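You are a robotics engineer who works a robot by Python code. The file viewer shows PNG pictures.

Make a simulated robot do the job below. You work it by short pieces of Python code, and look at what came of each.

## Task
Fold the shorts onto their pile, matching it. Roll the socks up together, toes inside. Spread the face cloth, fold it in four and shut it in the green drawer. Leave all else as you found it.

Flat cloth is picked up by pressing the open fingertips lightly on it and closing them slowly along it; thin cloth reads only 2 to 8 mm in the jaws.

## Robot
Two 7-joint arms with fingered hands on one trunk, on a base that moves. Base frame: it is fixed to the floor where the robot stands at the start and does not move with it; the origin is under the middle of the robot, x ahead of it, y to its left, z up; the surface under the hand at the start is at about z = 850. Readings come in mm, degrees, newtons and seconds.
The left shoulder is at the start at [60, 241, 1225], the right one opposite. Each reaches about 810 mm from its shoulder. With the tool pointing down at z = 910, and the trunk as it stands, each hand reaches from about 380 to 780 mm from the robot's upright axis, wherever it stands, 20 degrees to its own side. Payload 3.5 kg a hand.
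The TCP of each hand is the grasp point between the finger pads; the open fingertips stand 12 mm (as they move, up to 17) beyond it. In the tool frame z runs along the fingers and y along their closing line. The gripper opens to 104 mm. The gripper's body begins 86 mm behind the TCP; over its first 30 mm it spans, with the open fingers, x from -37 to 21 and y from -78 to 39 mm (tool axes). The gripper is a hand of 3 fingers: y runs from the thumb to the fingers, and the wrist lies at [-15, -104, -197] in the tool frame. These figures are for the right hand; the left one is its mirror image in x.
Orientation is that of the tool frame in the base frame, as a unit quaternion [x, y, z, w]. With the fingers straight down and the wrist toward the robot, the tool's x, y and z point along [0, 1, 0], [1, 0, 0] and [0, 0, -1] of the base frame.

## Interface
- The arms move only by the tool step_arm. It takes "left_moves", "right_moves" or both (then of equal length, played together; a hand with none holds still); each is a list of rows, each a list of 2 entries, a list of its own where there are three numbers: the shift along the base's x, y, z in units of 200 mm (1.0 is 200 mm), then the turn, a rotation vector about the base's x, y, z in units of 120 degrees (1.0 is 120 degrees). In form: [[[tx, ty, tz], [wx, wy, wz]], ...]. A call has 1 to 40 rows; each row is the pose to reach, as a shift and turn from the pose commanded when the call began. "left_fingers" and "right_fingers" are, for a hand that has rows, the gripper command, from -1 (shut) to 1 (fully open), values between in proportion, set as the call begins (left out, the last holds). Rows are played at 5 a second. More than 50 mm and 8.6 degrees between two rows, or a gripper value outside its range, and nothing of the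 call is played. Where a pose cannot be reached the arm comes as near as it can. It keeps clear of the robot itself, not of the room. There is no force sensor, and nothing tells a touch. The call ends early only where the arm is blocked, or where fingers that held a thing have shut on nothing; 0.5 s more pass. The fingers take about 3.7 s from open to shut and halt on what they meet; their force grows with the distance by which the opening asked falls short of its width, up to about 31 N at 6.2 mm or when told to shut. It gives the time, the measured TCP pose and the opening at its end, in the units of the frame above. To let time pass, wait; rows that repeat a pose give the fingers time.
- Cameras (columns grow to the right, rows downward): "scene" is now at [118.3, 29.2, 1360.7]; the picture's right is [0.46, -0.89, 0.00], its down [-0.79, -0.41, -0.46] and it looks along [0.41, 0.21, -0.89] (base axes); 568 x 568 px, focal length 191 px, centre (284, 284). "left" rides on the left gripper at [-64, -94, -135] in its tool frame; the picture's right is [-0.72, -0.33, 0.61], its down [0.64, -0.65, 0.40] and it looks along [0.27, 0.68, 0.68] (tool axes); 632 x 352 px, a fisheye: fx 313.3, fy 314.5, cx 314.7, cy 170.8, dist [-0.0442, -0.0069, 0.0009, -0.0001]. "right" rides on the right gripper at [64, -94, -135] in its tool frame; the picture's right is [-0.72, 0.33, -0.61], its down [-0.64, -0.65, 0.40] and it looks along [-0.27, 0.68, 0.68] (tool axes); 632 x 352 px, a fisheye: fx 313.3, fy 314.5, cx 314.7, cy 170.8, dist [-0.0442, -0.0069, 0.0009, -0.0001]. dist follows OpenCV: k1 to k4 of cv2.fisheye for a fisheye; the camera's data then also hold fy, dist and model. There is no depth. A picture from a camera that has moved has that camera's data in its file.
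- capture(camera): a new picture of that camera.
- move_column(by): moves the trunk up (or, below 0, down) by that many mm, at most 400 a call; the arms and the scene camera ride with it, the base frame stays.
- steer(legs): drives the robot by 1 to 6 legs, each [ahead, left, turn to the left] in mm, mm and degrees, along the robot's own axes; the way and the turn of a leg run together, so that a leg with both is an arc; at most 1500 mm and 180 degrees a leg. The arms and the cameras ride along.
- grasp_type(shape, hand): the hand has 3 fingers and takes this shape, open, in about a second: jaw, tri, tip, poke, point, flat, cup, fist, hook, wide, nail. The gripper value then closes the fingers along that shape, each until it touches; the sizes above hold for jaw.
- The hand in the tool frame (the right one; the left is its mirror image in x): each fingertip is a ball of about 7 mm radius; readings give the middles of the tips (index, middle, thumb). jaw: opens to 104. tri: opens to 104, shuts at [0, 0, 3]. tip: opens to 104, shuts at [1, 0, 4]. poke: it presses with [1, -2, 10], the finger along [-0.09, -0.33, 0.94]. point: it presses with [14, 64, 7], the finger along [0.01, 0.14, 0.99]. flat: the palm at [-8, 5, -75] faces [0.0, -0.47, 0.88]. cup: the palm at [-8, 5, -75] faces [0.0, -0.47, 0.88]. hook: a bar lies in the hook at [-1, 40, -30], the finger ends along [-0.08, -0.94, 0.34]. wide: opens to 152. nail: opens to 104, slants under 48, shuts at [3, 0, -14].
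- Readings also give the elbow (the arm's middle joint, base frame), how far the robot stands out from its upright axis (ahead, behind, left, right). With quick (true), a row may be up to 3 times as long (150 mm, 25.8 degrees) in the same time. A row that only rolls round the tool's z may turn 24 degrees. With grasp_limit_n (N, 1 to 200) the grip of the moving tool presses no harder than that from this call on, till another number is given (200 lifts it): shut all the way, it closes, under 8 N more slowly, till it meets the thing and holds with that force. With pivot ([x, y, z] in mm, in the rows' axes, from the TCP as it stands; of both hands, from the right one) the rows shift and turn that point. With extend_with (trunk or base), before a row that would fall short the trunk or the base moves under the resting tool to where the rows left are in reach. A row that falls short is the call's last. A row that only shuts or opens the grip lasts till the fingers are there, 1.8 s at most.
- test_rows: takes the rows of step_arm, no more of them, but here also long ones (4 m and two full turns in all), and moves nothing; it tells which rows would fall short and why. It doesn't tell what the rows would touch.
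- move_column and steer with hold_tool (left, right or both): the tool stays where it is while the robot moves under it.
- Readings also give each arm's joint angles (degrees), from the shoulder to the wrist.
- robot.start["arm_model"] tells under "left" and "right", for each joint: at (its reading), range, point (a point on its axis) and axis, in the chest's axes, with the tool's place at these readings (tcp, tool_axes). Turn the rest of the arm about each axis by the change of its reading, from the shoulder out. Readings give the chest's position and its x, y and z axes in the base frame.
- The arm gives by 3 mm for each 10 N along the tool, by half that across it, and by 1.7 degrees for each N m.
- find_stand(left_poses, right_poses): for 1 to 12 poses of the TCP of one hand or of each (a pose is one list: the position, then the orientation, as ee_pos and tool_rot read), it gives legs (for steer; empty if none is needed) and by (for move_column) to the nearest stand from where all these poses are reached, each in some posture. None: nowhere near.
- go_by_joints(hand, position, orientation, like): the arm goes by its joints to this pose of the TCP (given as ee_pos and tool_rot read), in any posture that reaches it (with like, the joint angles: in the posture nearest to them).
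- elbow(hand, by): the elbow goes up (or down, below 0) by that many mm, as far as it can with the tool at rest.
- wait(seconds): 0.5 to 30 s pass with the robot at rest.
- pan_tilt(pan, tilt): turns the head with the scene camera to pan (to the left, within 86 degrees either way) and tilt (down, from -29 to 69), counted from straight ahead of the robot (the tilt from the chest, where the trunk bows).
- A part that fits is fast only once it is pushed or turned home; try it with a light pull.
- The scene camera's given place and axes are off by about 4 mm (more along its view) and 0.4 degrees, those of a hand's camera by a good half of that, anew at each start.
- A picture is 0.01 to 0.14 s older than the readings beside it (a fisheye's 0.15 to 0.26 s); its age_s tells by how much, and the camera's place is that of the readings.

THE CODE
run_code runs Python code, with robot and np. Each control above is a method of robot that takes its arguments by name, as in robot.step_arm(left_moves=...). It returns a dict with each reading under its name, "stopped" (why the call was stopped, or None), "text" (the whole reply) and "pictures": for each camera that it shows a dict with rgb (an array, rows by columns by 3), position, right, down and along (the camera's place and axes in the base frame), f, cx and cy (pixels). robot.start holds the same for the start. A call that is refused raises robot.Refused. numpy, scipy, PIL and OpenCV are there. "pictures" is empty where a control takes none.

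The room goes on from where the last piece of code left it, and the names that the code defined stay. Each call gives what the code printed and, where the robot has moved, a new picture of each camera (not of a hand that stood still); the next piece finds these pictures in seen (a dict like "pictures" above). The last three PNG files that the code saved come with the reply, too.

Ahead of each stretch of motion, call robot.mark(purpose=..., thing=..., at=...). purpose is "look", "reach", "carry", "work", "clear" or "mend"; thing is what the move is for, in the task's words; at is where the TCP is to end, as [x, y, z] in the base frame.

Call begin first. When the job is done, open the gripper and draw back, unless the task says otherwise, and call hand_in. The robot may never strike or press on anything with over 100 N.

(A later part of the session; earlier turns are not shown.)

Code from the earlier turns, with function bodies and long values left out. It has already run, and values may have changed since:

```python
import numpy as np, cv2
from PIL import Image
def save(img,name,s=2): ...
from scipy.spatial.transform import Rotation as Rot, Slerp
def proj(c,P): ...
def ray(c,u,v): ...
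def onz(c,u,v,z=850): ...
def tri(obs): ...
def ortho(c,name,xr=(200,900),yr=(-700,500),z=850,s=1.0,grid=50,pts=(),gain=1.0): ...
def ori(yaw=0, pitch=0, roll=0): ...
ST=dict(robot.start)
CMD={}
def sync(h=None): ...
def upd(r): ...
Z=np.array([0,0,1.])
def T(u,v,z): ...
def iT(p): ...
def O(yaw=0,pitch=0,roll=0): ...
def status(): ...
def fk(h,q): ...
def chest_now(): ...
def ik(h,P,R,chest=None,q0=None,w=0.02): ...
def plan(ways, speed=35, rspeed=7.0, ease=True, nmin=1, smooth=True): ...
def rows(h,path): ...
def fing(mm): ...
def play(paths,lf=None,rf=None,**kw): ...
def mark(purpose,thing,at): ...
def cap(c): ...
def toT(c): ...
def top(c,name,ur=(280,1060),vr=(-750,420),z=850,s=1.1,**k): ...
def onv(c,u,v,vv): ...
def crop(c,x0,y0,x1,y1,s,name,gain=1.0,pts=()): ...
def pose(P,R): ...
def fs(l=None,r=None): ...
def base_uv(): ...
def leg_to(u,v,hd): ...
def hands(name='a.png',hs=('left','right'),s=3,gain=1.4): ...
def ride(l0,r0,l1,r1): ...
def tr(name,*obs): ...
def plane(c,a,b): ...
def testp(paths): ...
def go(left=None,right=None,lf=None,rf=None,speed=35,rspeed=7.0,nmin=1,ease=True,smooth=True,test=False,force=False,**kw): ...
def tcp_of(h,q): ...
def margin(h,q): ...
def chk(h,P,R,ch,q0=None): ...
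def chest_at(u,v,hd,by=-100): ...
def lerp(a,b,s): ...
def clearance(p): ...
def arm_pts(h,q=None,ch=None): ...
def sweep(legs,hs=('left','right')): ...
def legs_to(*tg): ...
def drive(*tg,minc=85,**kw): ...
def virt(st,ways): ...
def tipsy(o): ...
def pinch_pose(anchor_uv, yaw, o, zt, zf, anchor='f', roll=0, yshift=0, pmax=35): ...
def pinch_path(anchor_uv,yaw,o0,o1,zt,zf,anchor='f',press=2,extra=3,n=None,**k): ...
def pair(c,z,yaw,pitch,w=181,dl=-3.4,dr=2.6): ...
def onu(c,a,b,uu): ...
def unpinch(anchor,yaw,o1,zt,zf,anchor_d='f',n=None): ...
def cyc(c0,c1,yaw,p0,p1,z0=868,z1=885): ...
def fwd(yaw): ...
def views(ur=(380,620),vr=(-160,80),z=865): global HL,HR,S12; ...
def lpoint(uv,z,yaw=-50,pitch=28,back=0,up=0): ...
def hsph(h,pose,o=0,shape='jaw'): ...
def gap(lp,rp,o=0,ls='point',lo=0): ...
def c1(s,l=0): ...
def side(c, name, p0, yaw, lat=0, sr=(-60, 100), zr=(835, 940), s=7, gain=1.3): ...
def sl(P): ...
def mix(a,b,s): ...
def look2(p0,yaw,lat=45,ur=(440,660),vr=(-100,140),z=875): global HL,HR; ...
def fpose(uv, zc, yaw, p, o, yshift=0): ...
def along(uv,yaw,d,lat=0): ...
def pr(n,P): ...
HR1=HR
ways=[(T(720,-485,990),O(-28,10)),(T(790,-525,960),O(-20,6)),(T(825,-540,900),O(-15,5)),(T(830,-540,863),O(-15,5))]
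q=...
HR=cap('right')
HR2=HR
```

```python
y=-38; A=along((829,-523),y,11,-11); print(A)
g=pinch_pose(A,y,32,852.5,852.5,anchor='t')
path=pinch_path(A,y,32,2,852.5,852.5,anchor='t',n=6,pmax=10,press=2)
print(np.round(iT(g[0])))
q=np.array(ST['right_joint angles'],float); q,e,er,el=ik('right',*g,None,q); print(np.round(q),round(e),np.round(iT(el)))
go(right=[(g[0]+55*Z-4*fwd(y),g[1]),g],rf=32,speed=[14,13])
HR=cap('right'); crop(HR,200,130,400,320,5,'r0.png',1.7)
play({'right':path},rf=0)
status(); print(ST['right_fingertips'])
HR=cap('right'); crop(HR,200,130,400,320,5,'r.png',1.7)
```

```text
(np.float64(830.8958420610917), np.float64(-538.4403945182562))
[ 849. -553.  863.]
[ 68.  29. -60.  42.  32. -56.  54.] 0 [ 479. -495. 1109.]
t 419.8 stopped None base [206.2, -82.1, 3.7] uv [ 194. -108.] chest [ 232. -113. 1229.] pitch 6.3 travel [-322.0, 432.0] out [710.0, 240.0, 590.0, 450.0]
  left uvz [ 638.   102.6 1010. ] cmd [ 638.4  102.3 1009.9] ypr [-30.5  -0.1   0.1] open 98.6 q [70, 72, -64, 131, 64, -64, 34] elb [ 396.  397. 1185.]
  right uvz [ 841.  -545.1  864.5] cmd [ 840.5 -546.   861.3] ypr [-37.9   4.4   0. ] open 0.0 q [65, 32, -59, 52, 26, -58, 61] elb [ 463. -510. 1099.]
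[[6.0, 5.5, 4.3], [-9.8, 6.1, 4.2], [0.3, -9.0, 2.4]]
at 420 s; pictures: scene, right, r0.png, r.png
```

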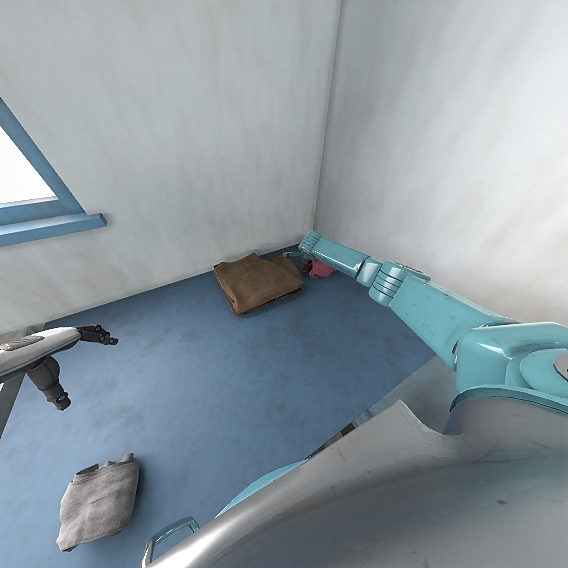

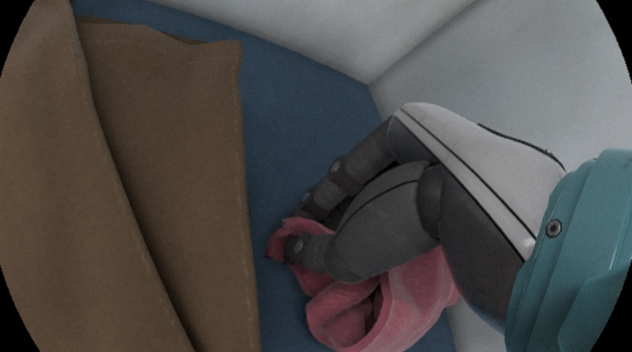

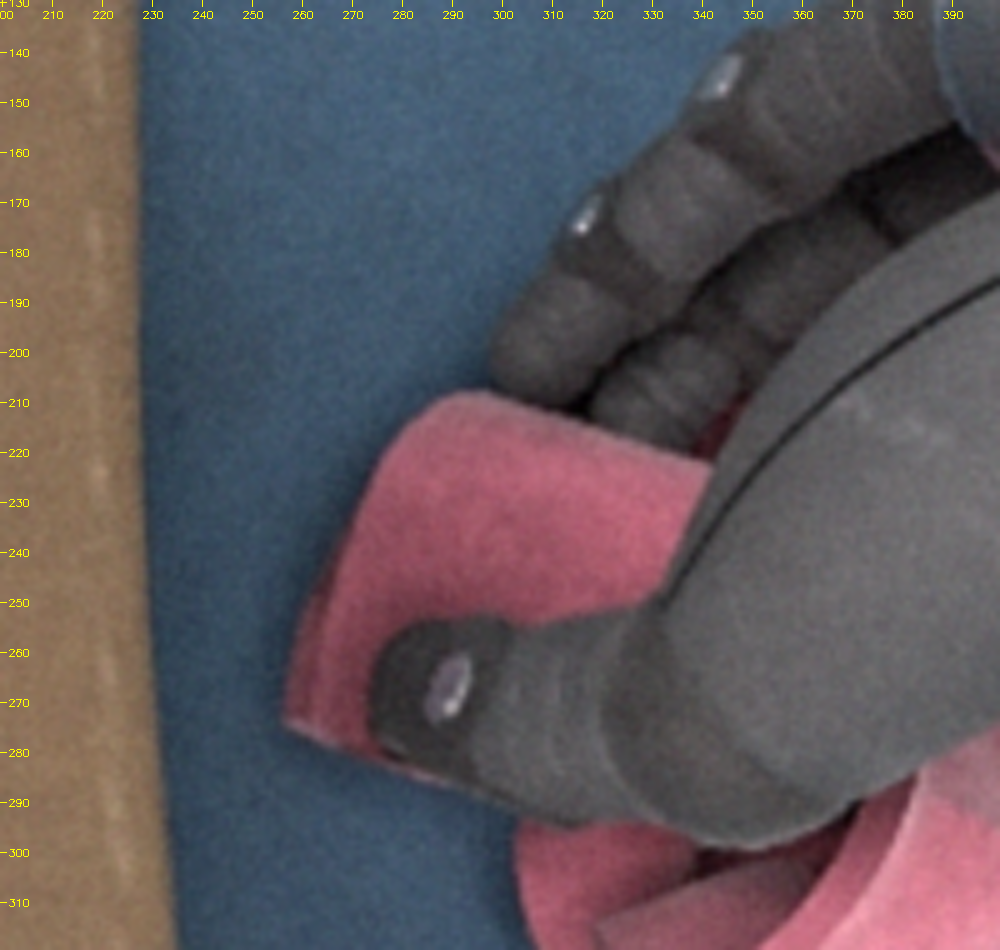

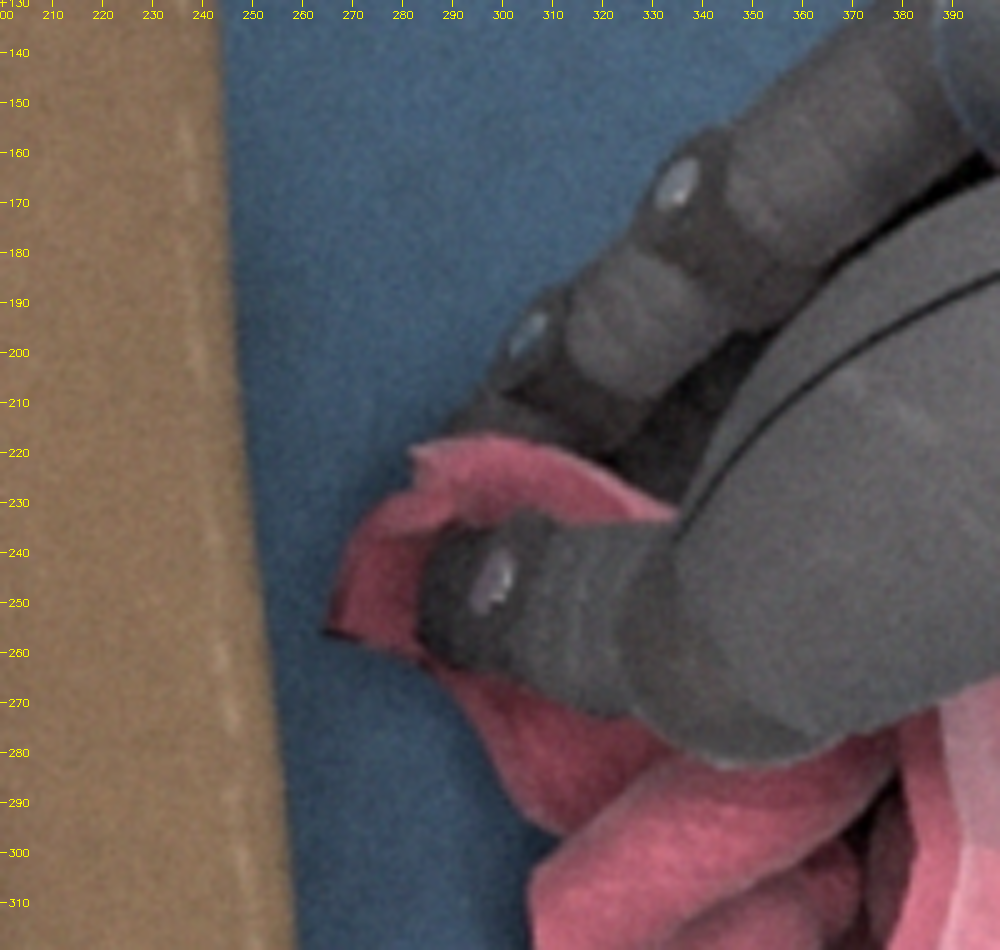

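```python
lift=[(T(825,-555,940),O(-34,8)),(T(770,-545,1080),O(-22,25)),(T(700,-470,1220),O(-5,42)),(T(670,-330,1300),O(15,50))]
q=np.array(ST['right_joint angles'],float)
pth=plan({'right':lift},speed=30)['right']
for w in pth[::3]:
    q,e,er,el=ik('right',*w,None,q); print(np.round(q),round(e),np.round(iT(el)))
go(right=lift,test=True)
```

```text
[ 65.  35. -59.  57.  27. -60.  61.] 0 [ 456. -521. 1103.]
[ 66.  44. -57.  73.  28. -66.  60.] 0 [ 433. -559. 1121.]
[ 65.  56. -55.  94.  27. -68.  61.] 0 [ 391. -600. 1141.]
[ 65.  67. -51. 112.  28. -66.  62.] 0 [ 346. -631. 1170.]
[ 67.  76. -47. 126.  32. -63.  63.] 0 [ 308. -647. 1199.]
[ 71.  78. -43. 134.  36. -60.  62.] 0 [ 299. -650. 1211.]
[ 77.  73. -41. 137.  41. -61.  59.] 0 [ 326. -643. 1211.]
[ 82.  64. -42. 138.  41. -64.  58.] 0 [ 369. -626. 1210.]
19 rows; every row is in reach
at 420 s; pictures: scene
```

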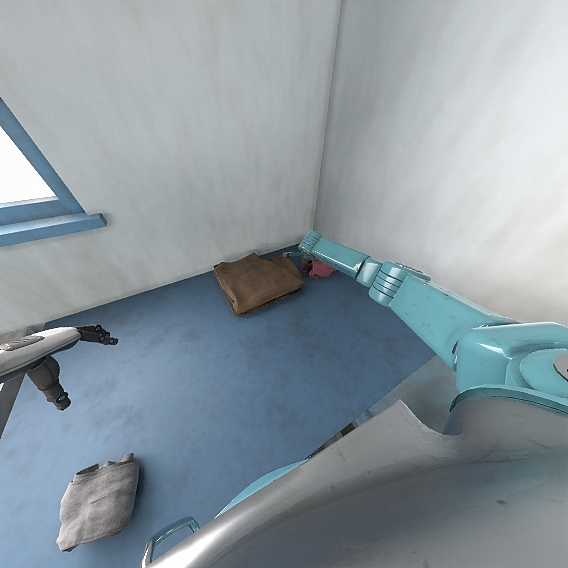

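```python
lift=[(T(835,-560,950),O(-34,8)),(T(845,-570,1100),O(-25,24)),(T(850,-560,1240),O(-15,40)),(T(850,-530,1345),O(-5,48))]
q=np.array(ST['right_joint angles'],float)
pth=plan({'right':lift},speed=30)['right']; worst=0
for w in pth[::3]:
    q,e,er,el=ik('right',*w,None,q); print(np.round(q),round(e),np.round(iT(el))); worst=min(worst,iT(el)[1])
go(right=lift,test=True)
```

```text
[ 65.  35. -59.  56.  27. -60.  60.] 0 [ 457. -520. 1103.]
[ 68.  42. -57.  68.  29. -66.  57.] 0 [ 443. -550. 1125.]
[ 71.  48. -56.  79.  29. -66.  55.] 0 [ 428. -575. 1147.]
[ 75.  52. -53.  85.  29. -64.  50.] 0 [ 418. -590. 1170.]
[ 80.  55. -51.  89.  31. -59.  45.] 0 [ 411. -599. 1191.]
[ 86.  55. -48.  88.  37. -54.  37.] 0 [ 412. -600. 1211.]
[ 91.  53. -47.  85.  43. -52.  30.] 0 [ 421. -594. 1229.]
17 rows; every row is in reach
at 420 s; pictures: scene
```

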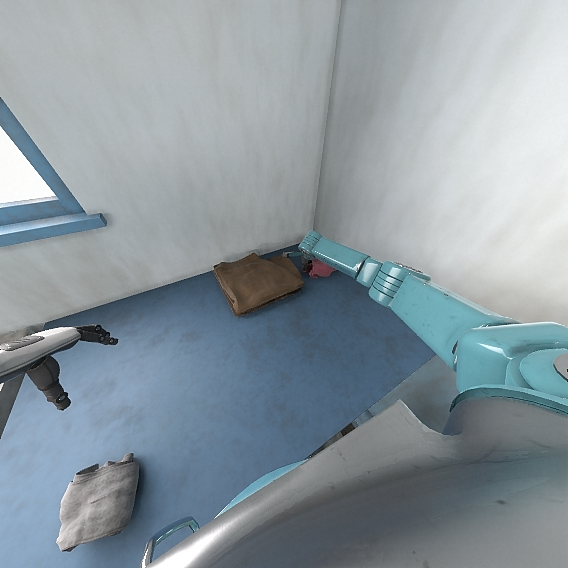

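```python
lift[-1]=(T(850,-560,1345),O(-8,48))
mark('carry','face cloth',lift[-1][0])
go(right=lift,speed=[22,30,32,30])
status(); print(ST['right_fingertips'])
S=cap('scene'); crop(S,250,110,400,300,5,'s.png',1.4)
```

```text
t 424.3 stopped None base [206.2, -82.1, 3.7] uv [ 194. -108.] chest [ 233. -113. 1228.] pitch 6.3 travel [-322.0, 432.0] out [700.0, 240.0, 590.0, 540.0]
  left uvz [ 638.5  102.3 1009.8] cmd [ 638.4  102.3 1009.9] ypr [-30.5  -0.1   0.1] open 98.6 q [70, 72, -64, 131, 64, -64, 34] elb [ 396.  397. 1184.]
  right uvz [ 849.9 -559.6 1344.7] cmd [ 850. -560. 1345.] ypr [-8.  47.9 -0.1] open 0.0 q [93, 54, -49, 83, 43, -51, 30] elb [ 415. -599. 1233.]
[[5.5, 7.6, 4.5], [-9.8, 6.1, 4.2], [1.1, -7.9, 2.6]]
at 425 s; pictures: scene, right, s.png
```

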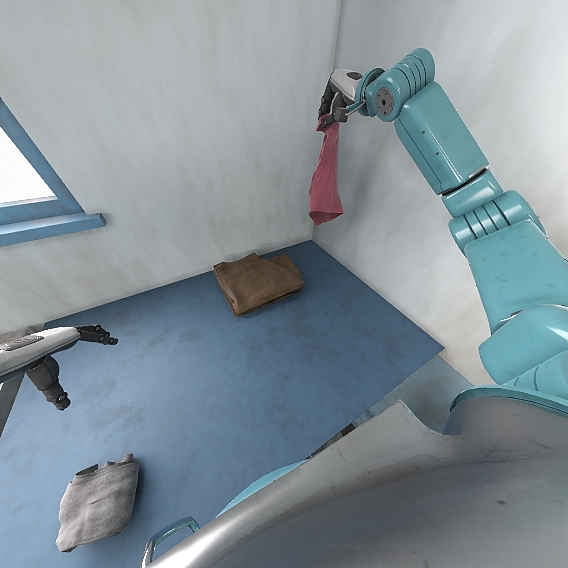

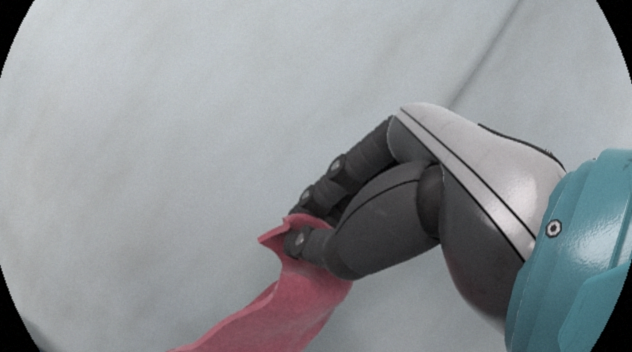

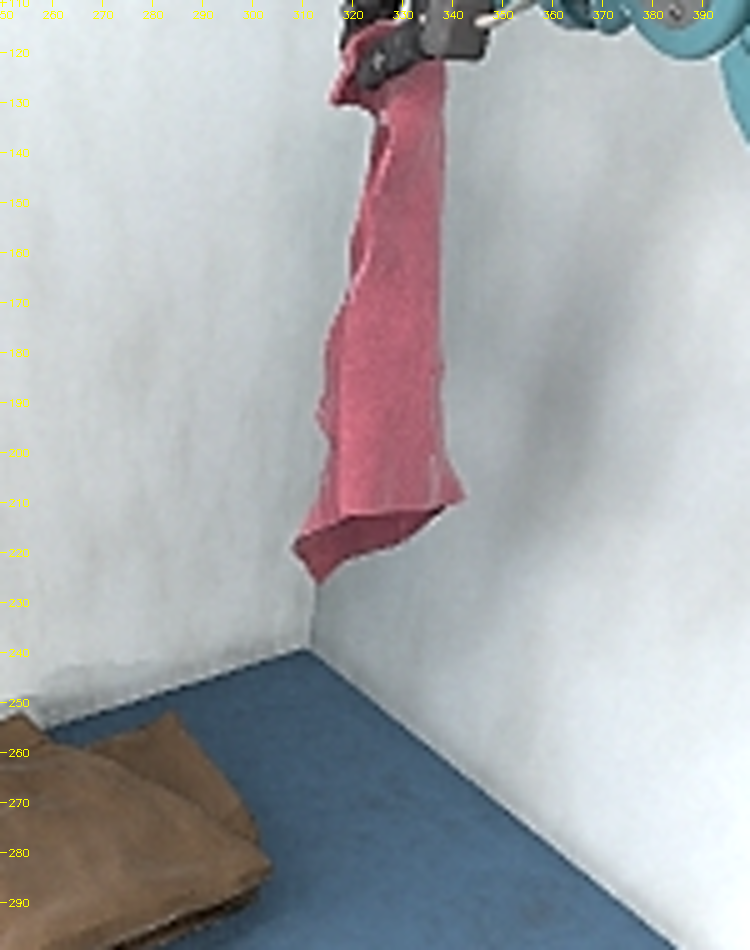

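```python
for px in [(313.5,226),(308,219),(342.5,209),(320,212)]:
    d=ray(S,*px); o=S['position']; P=CMD['right'][0]; t=((P-o)[:2]@d[:2])/(d[:2]@d[:2]); pr(px,o+t*d)
legs=legs_to((140,-45,-2),(135,30,0)); print(legs,sweep(legs))
```

```text
(313.5, 226) [ 846. -565. 1036.]
(308, 219) [ 860. -547. 1062.]
(342.5, 209) [ 781. -626. 1112.]
(320, 212) [ 835. -577. 1091.]
[[-56.85641883870202, 60.51569323275273, 1.7999999999999998], [-6.308489232985612, 74.90511794724817, 2.0]] 115.0509868266098
at 425 s; pictures: none, as the robot has not moved
```

```python
mark('carry','face cloth',T(660,-70,1240))
drive((140,-45,-2),(135,30,0))
go(right=[(T(740,-250,1300),O(10,46)),(T(680,-70,1240),O(30,42))],speed=30)
upd(robot.pan_tilt(pan=-3,tilt=35)); sync(); status()
S=cap('scene'); HL=cap('left'); HR=cap('right')
px=proj(S,T(680,-70,1090)); print(px)
crop(S,int(px[0])-70,int(px[1])-95,int(px[0])+70,int(px[1])+85,6,'s.png',1.4)
```

```text
legs [[-56.9, 60.5, 1.8], [-6.3, 74.9, 2.0]] clear 115
t 427.4 stopped None base [129.8, 46.6, 8.2] uv [135.  29.] chest [ 174.   29. 1228.] pitch 6.3 travel [-322.0, 432.0] out [700.0, 240.0, 590.0, 540.0]
  left uvz [ 564.4  272.3 1009.7] cmd [ 564.4  272.3 1009.7] ypr [-26.5  -0.1   0.1] open 98.6 q [70, 72, -64, 131, 64, -64, 34] elb [ 302.  548. 1184.]
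  right uvz [ 821.5 -373.2 1345.1] cmd [ 821.5 -373.2 1345.1] ypr [-4.1 47.9 -0.1] open 0.0 q [93, 54, -49, 83, 42, -51, 30] elb [ 392. -444. 1233.]
t 432.8 stopped None base [129.7, 47.0, 8.2] uv [135.  30.] chest [ 175.   28. 1227.] pitch 6.4 travel [-322.0, 432.0] out [570.0, 240.0, 590.0, 520.0]
  left uvz [ 564.4  272.  1009.9] cmd [ 564.4  272.  1009.9] ypr [-26.5  -0.1   0.1] open 98.6 q [70, 72, -64, 131, 64, -64, 34] elb [ 302.  548. 1183.]
  right uvz [ 679.9  -70.5 1239.7] cmd [ 679.9  -70.5 1239.7] ypr [30.  42.  -0.1] open 0.0 q [82, 48, -53, 124, 42, -58, 48] elb [ 414. -419. 1186.]
[312.86267543 292.82341028]
at 434 s; pictures: scene, right, left, s.png
```

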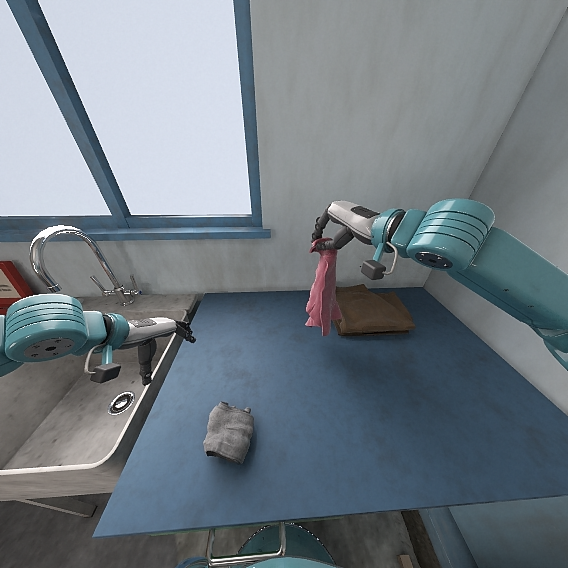

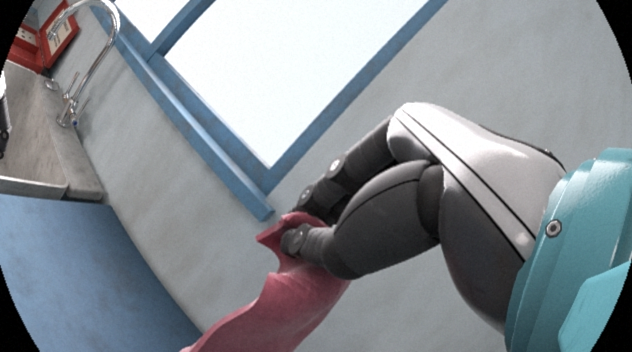

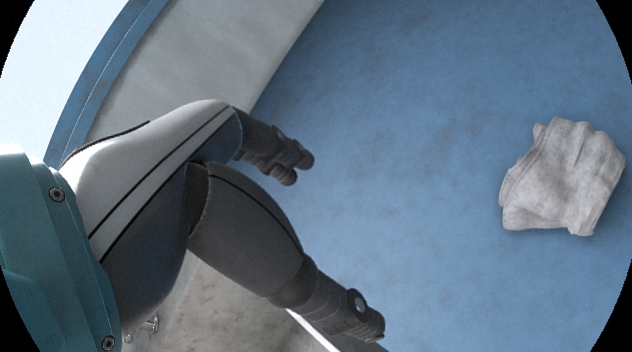

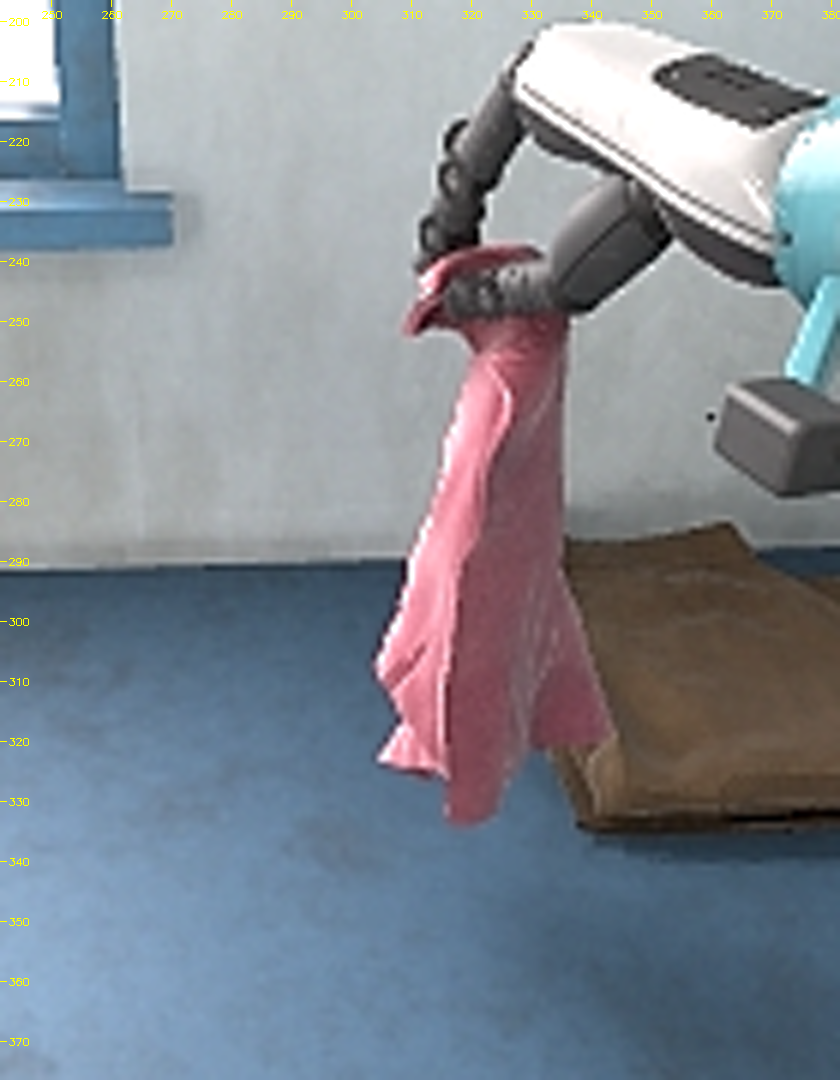

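```python
lp=(T(590,45,1000),O(-50,42))
go(left=[lp],test=True)
mark('reach','face cloth (second corner)',T(640,-70,1010))
go(left=[lp],lf=60,speed=30)
status()
S=cap('scene'); HL=cap('left')
Image.fromarray(cv2.resize(np.clip(HL['rgb']*1.2,0,255).astype(np.uint8),None,fx=2.4,fy=2.4,interpolation=cv2.INTER_CUBIC)).save('l.png')
crop(S,270,230,370,350,8,'s.png',1.4)
```

```text
8 rows; every row is in reach
t 435.9 stopped None base [129.7, 47.0, 8.2] uv [135.  30.] chest [ 174.   28. 1229.] pitch 6.3 travel [-322.0, 432.0] out [570.0, 240.0, 510.0, 520.0]
  left uvz [ 589.8   44.6 1000.3] cmd [ 590.   45. 1000.] ypr [-49.9  42.    0. ] open 59.8 q [44, 45, -63, 126, 10, -27, 45] elb [ 344.  465. 1052.]
  right uvz [ 680.   -70.7 1239.7] cmd [ 679.9  -70.5 1239.7] ypr [30.  42.  -0.1] open 0.0 q [81, 48, -53, 124, 41, -58, 48] elb [ 414. -419. 1187.]
at 436 s; pictures: scene, left, l.png, s.png
```

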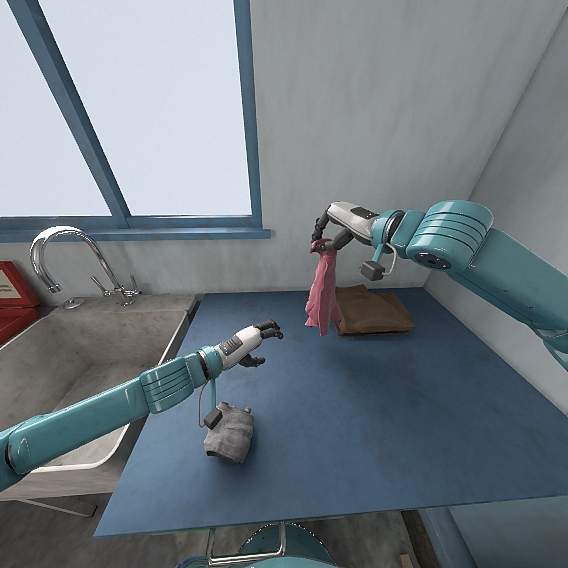

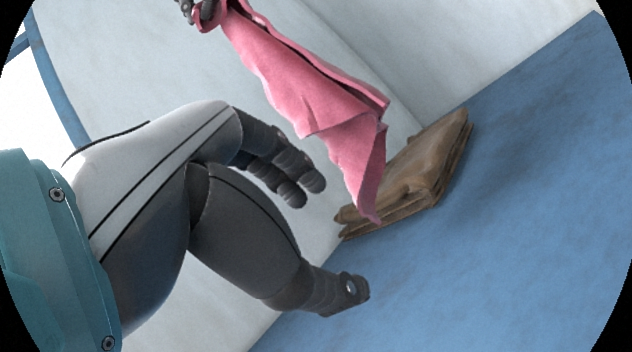

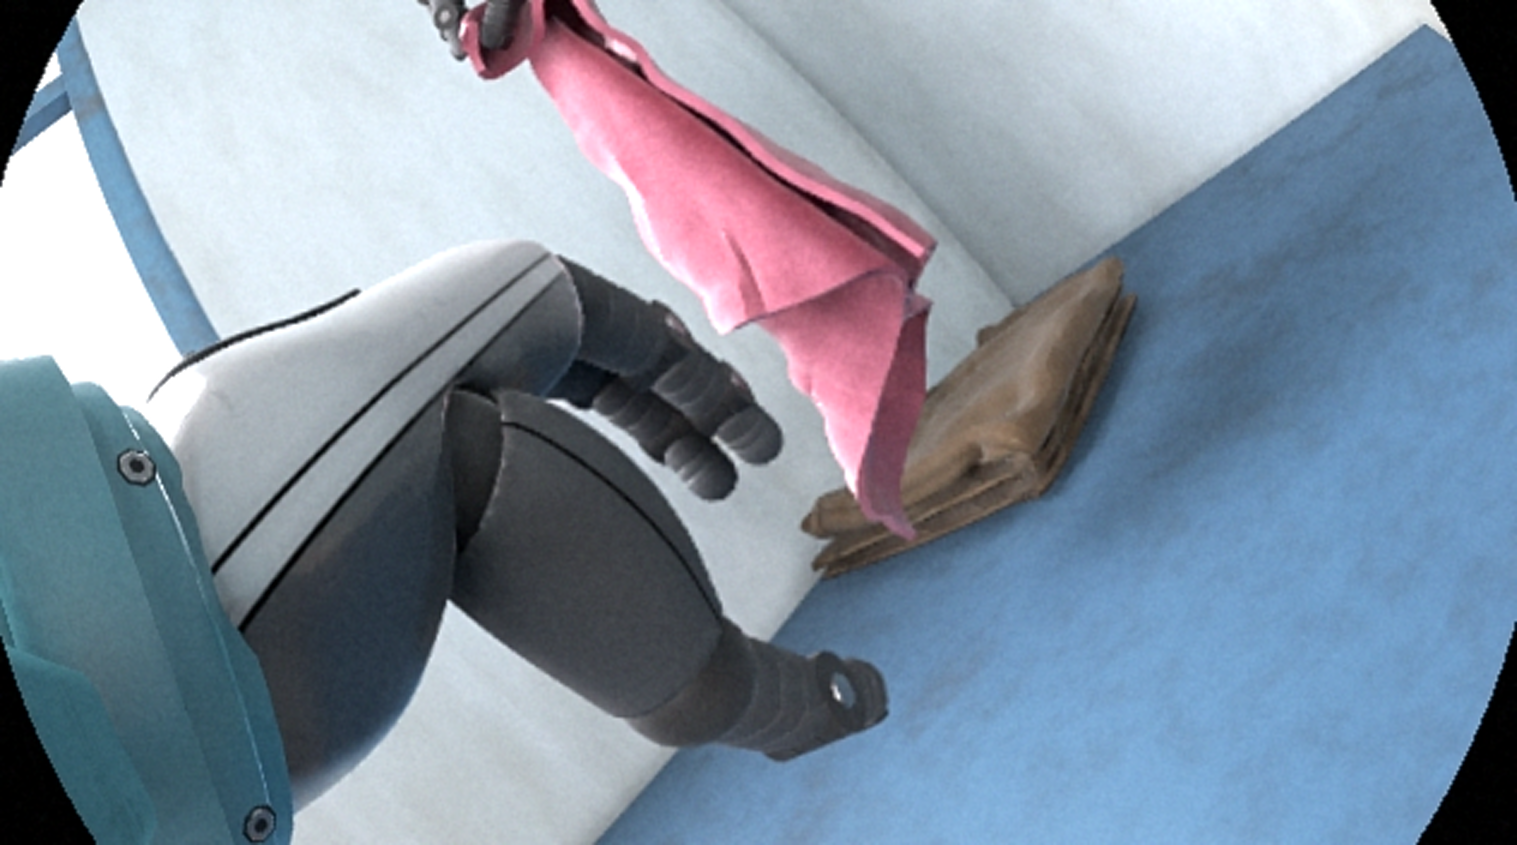

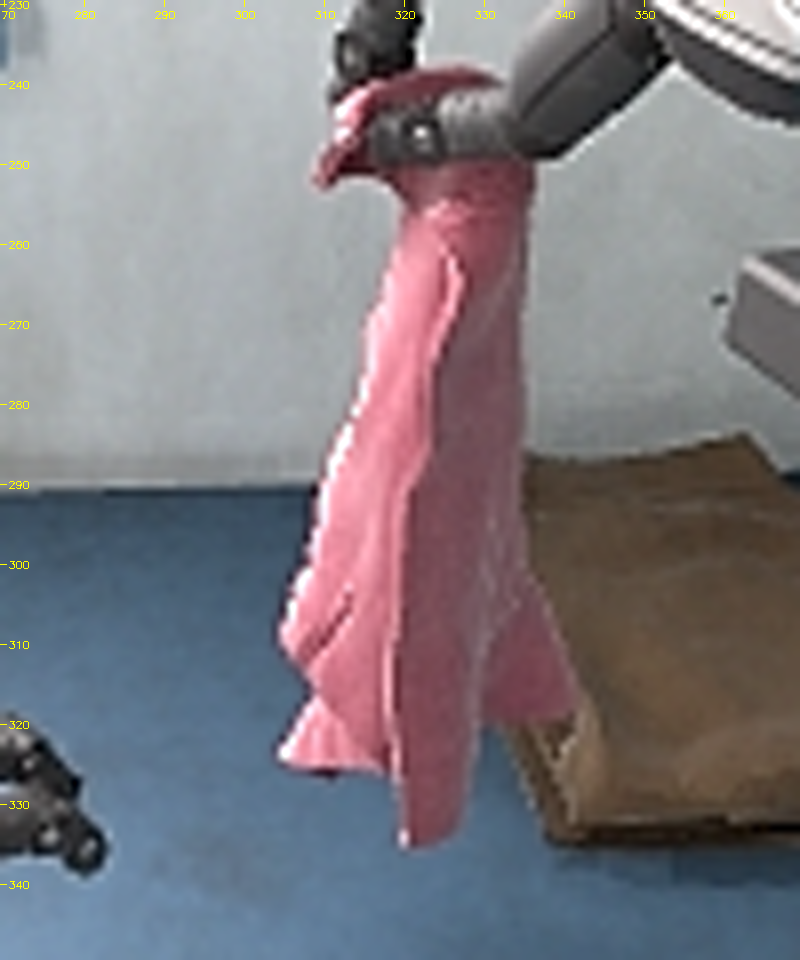

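```python
import time
ims=[]
for i in range(3):
    HL=cap('left'); S=cap('scene'); ims.append(HL['rgb'][60:240,270:410].copy()); time.sleep(0.25)
Image.fromarray(cv2.resize(np.hstack(ims),None,fx=3.5,fy=3.5,interpolation=cv2.INTER_CUBIC)).save('m.png')
crop(HL,270,60,410,240,6,'l.png',1.0); crop(S,290,280,360,345,12,'s.png',1.4)
```

```text
at 436 s; pictures: m.png, l.png, s.png
```

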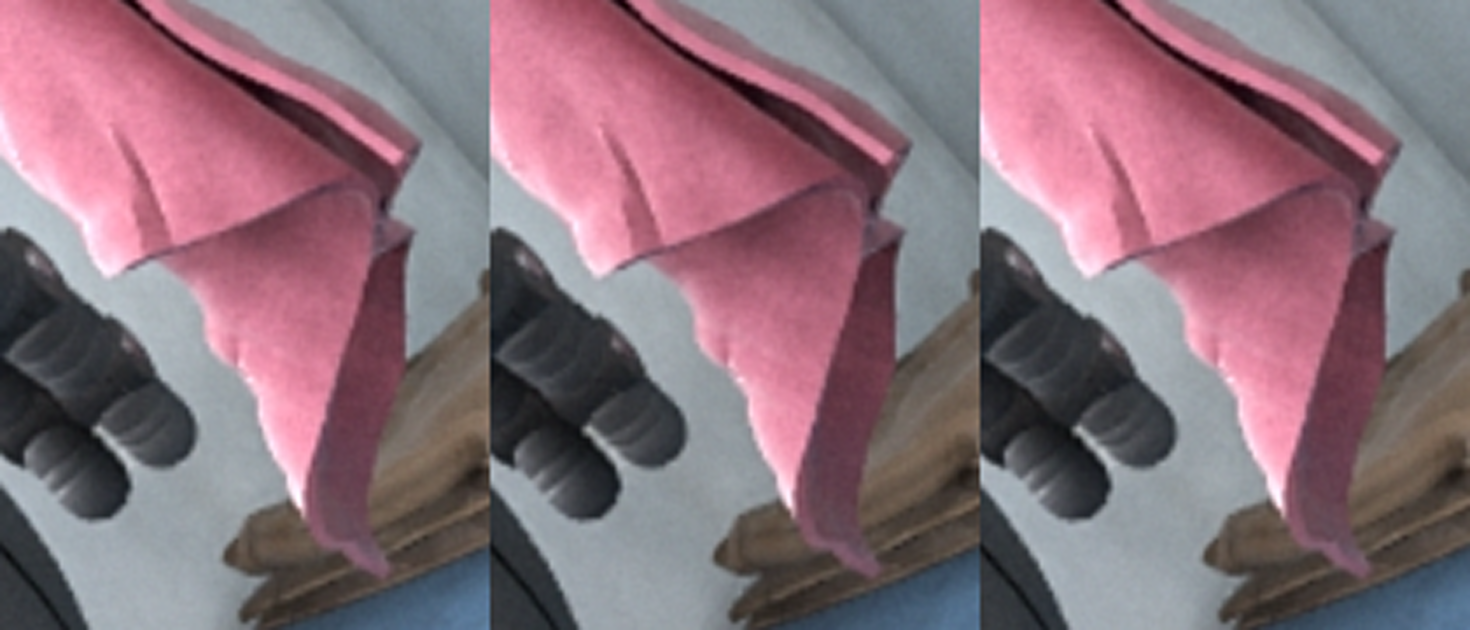

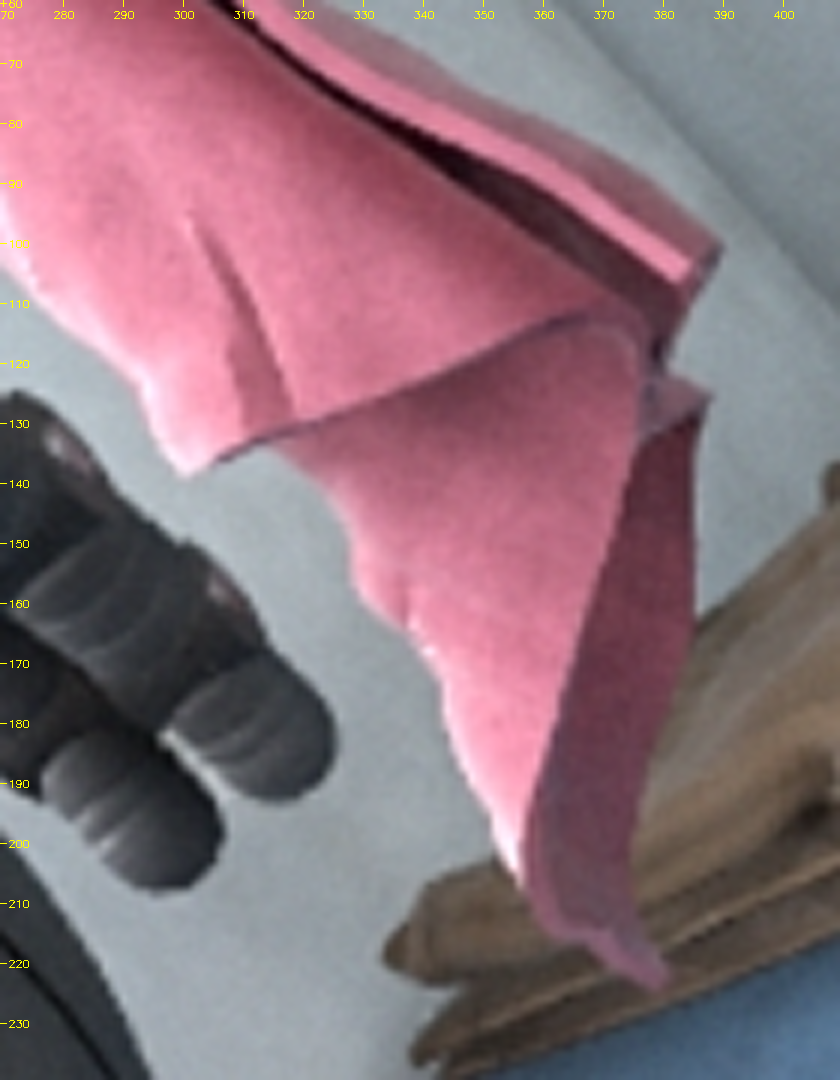

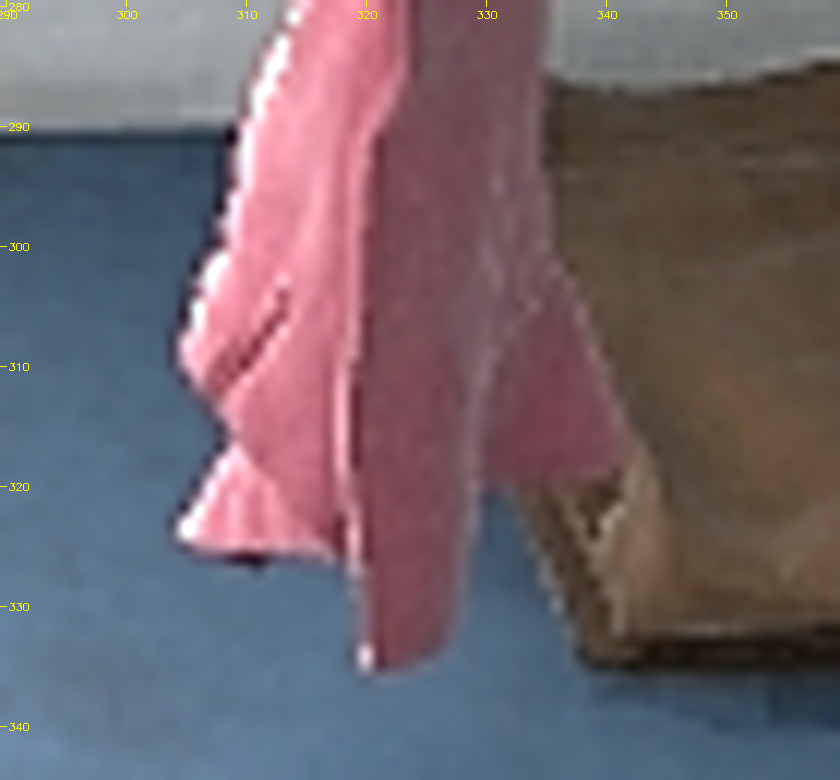

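```python
for n,a,b in [('D',(300.5,138.5),(304.3,309)),('D crease low',(318,129),(307.5,313)),('D crease up',(301,95),(313.5,303)),('flap fold',(371,110),(318.5,324)),('B',(384,106),(319.8,335)),('C',(380,224),(311,326)),('lobe',(357,208),(304.3,323.5))]:
    P,e=tri([(HL,*a),(S,*b)]); print(n,np.round(iT(P)),np.round(e,1), round(np.linalg.norm(P-CMD['right'][0])))
print(np.round(iT(HL['position'])),np.round(iT(S['position'])))
```

```text
D [ 664.  -45. 1053.] [3.8 3.8] 189
D crease low [ 650.  -53. 1049.] [1.6 1.6] 194
D crease up [ 650.  -66. 1083.] [1.7 1.7] 159
flap fold [ 620.  -82. 1032.] [3.6 3.6] 216
B [ 596.  -78. 1026.] [2. 2.] 230
C [719. -84. 923.] [1.2 1.2] 319
lobe [692. -56. 965.] [1.1 1.1] 275
[ 437.  126. 1037.] [ 285.   24. 1400.]
at 436 s; pictures: none, as the robot has not moved
```

```python
def Oax(zyaw,zel=0):
    # tool z along the heading zyaw (raised by zel), y level, 90 degrees to the left of it
    z=fwd(zyaw)*np.cos(np.radians(zel))+Z*np.sin(np.radians(zel)); yv=fwd(zyaw+90); return Rot.from_matrix(np.c_[np.cross(yv,z),yv,z])
rp=(T(690,-75,1240),O(88,42))
for zy in (-82,-70):
  for zel in (0,-15):
    lp=(T(625,25,1070),Oax(zy,zel)); lg=(T(640,-75,1070),Oax(zy,zel))
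    go(left=[lp,lg],right=[rp,rp],test=True); print(round(gap(lg,rp,0,'jaw',30)))
```

```text
19 rows; every row is in reach
140
17 rows; every row is in reach
133
19 rows; every row is in reach
140
18 rows; every row is in reach
136
at 436 s; pictures: scene
```

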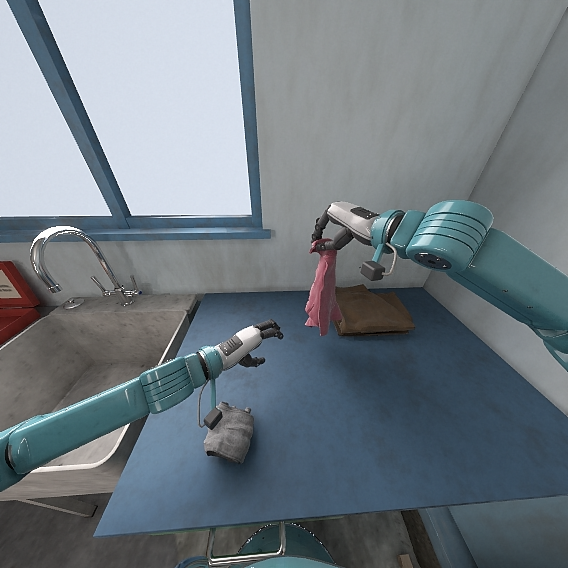

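```python
lp=(T(646,10,1070),Oax(-82,0))
mark('reach','face cloth (second corner)',T(662,-90,1070))
go(left=[lp],right=[rp],lf=34,speed=25,rspeed=5.5)
status(); time.sleep(1.0)
S=cap('scene'); HL=cap('left')
Image.fromarray(cv2.resize(np.clip(HL['rgb']*1.1,0,255).astype(np.uint8),None,fx=2.4,fy=2.4,interpolation=cv2.INTER_CUBIC)).save('l.png')
crop(S,270,230,370,350,8,'s.png',1.4)
```

```text
t 440.6 stopped None base [129.7, 47.0, 8.2] uv [135.  30.] chest [ 174.   28. 1228.] pitch 6.3 travel [-322.0, 432.0] out [610.0, 240.0, 410.0, 460.0]
  left uvz [ 645.8    9.9 1070.3] cmd [ 646.   10. 1070.] ypr [  8.1   0.2 -90.1] open 33.0 q [27, 22, -36, 112, 33, -23, 89] elb [314. 365. 966.]
  right uvz [ 689.5  -74.8 1239.8] cmd [ 690.  -75. 1240.] ypr [87.9 42.1  0.2] open 0.0 q [83, 32, -43, 67, 128, -76, -54] elb [ 460. -355. 1187.]
at 441 s; pictures: scene, right, left, l.png, s.png
```

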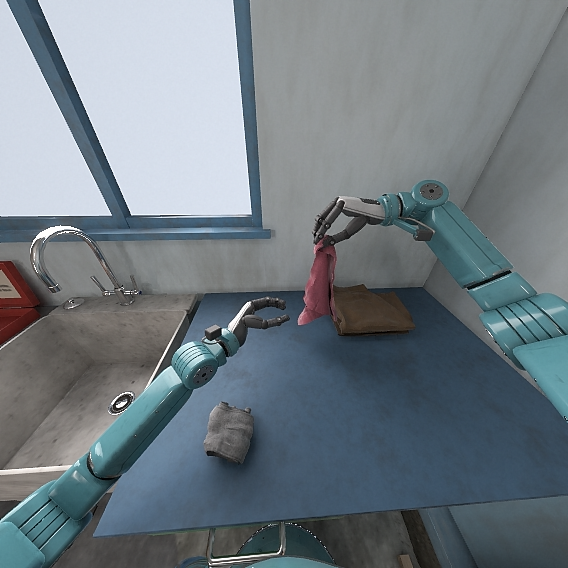

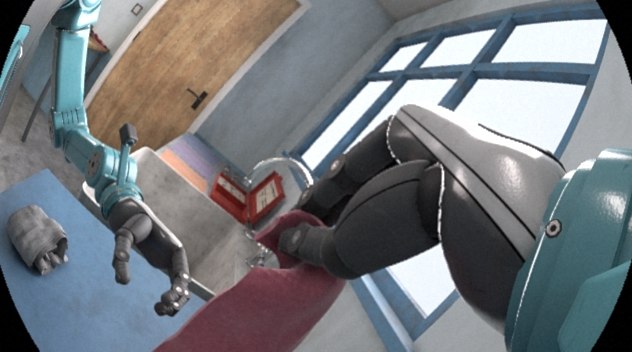

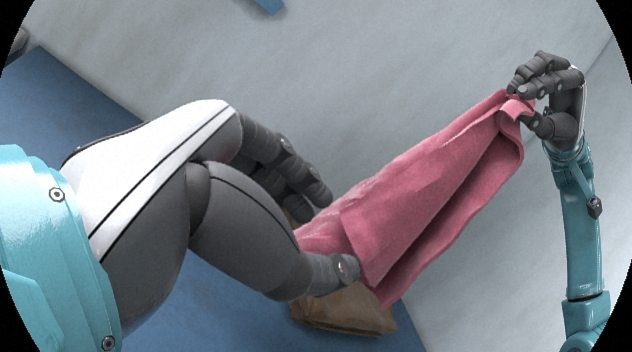

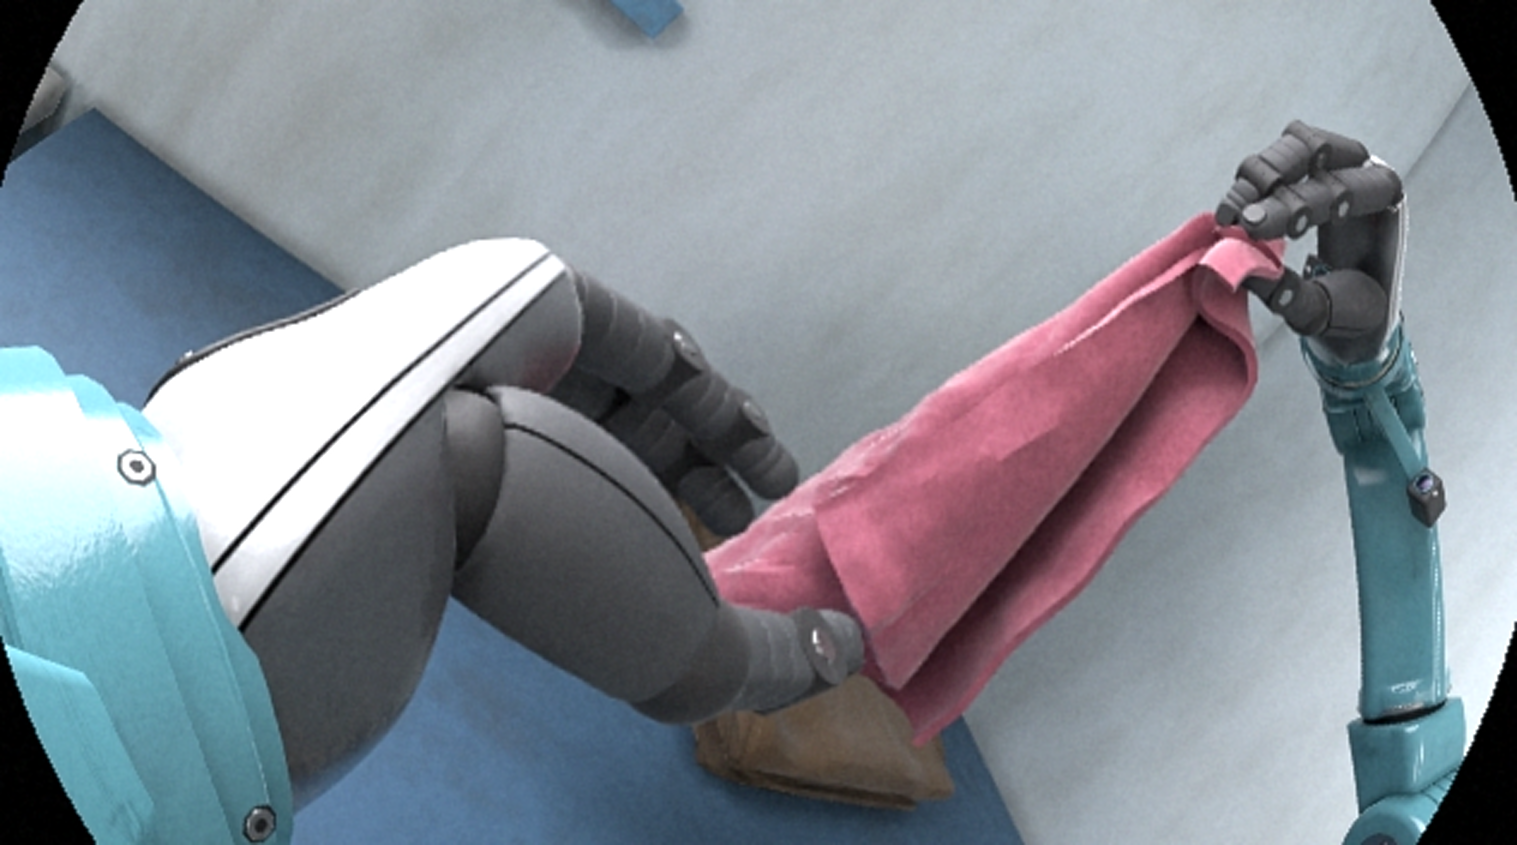

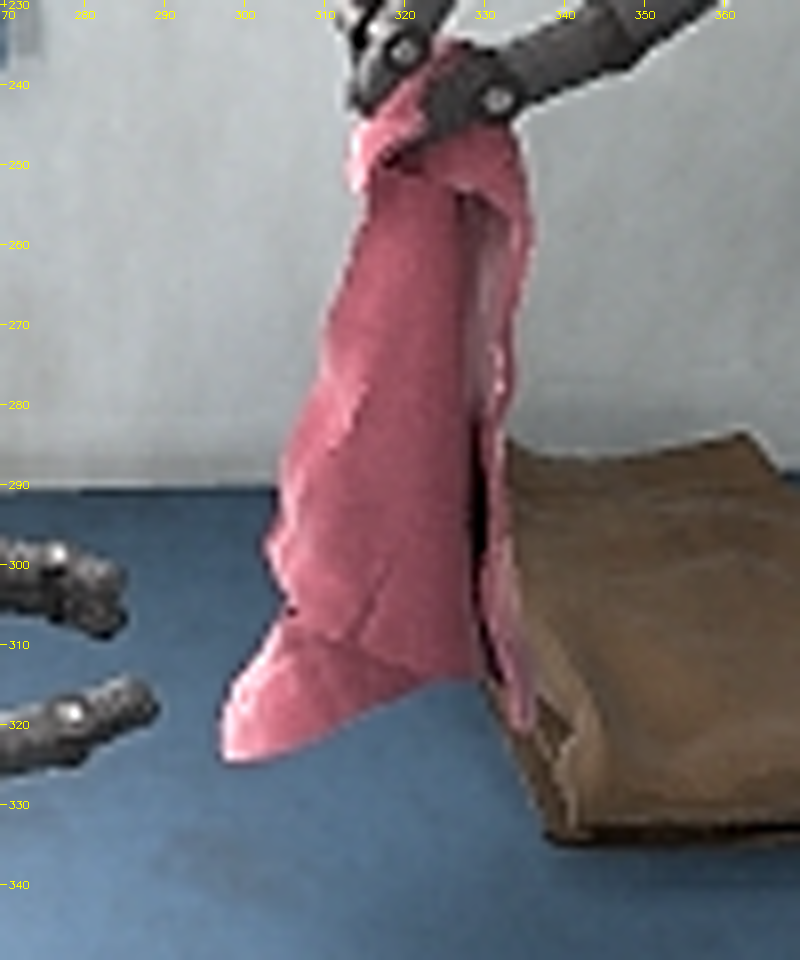

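```python
S=cap('scene'); HL=cap('left'); HR=cap('right'); HL1=HL
crop(HL,285,130,445,310,6,'l.png',1.2); crop(S,290,270,345,330,15,'s.png',1.4)
crop(HR,0,190,90,290,9,'r.png',1.5)
```

```text
at 441 s; pictures: l.png, s.png, r.png
```

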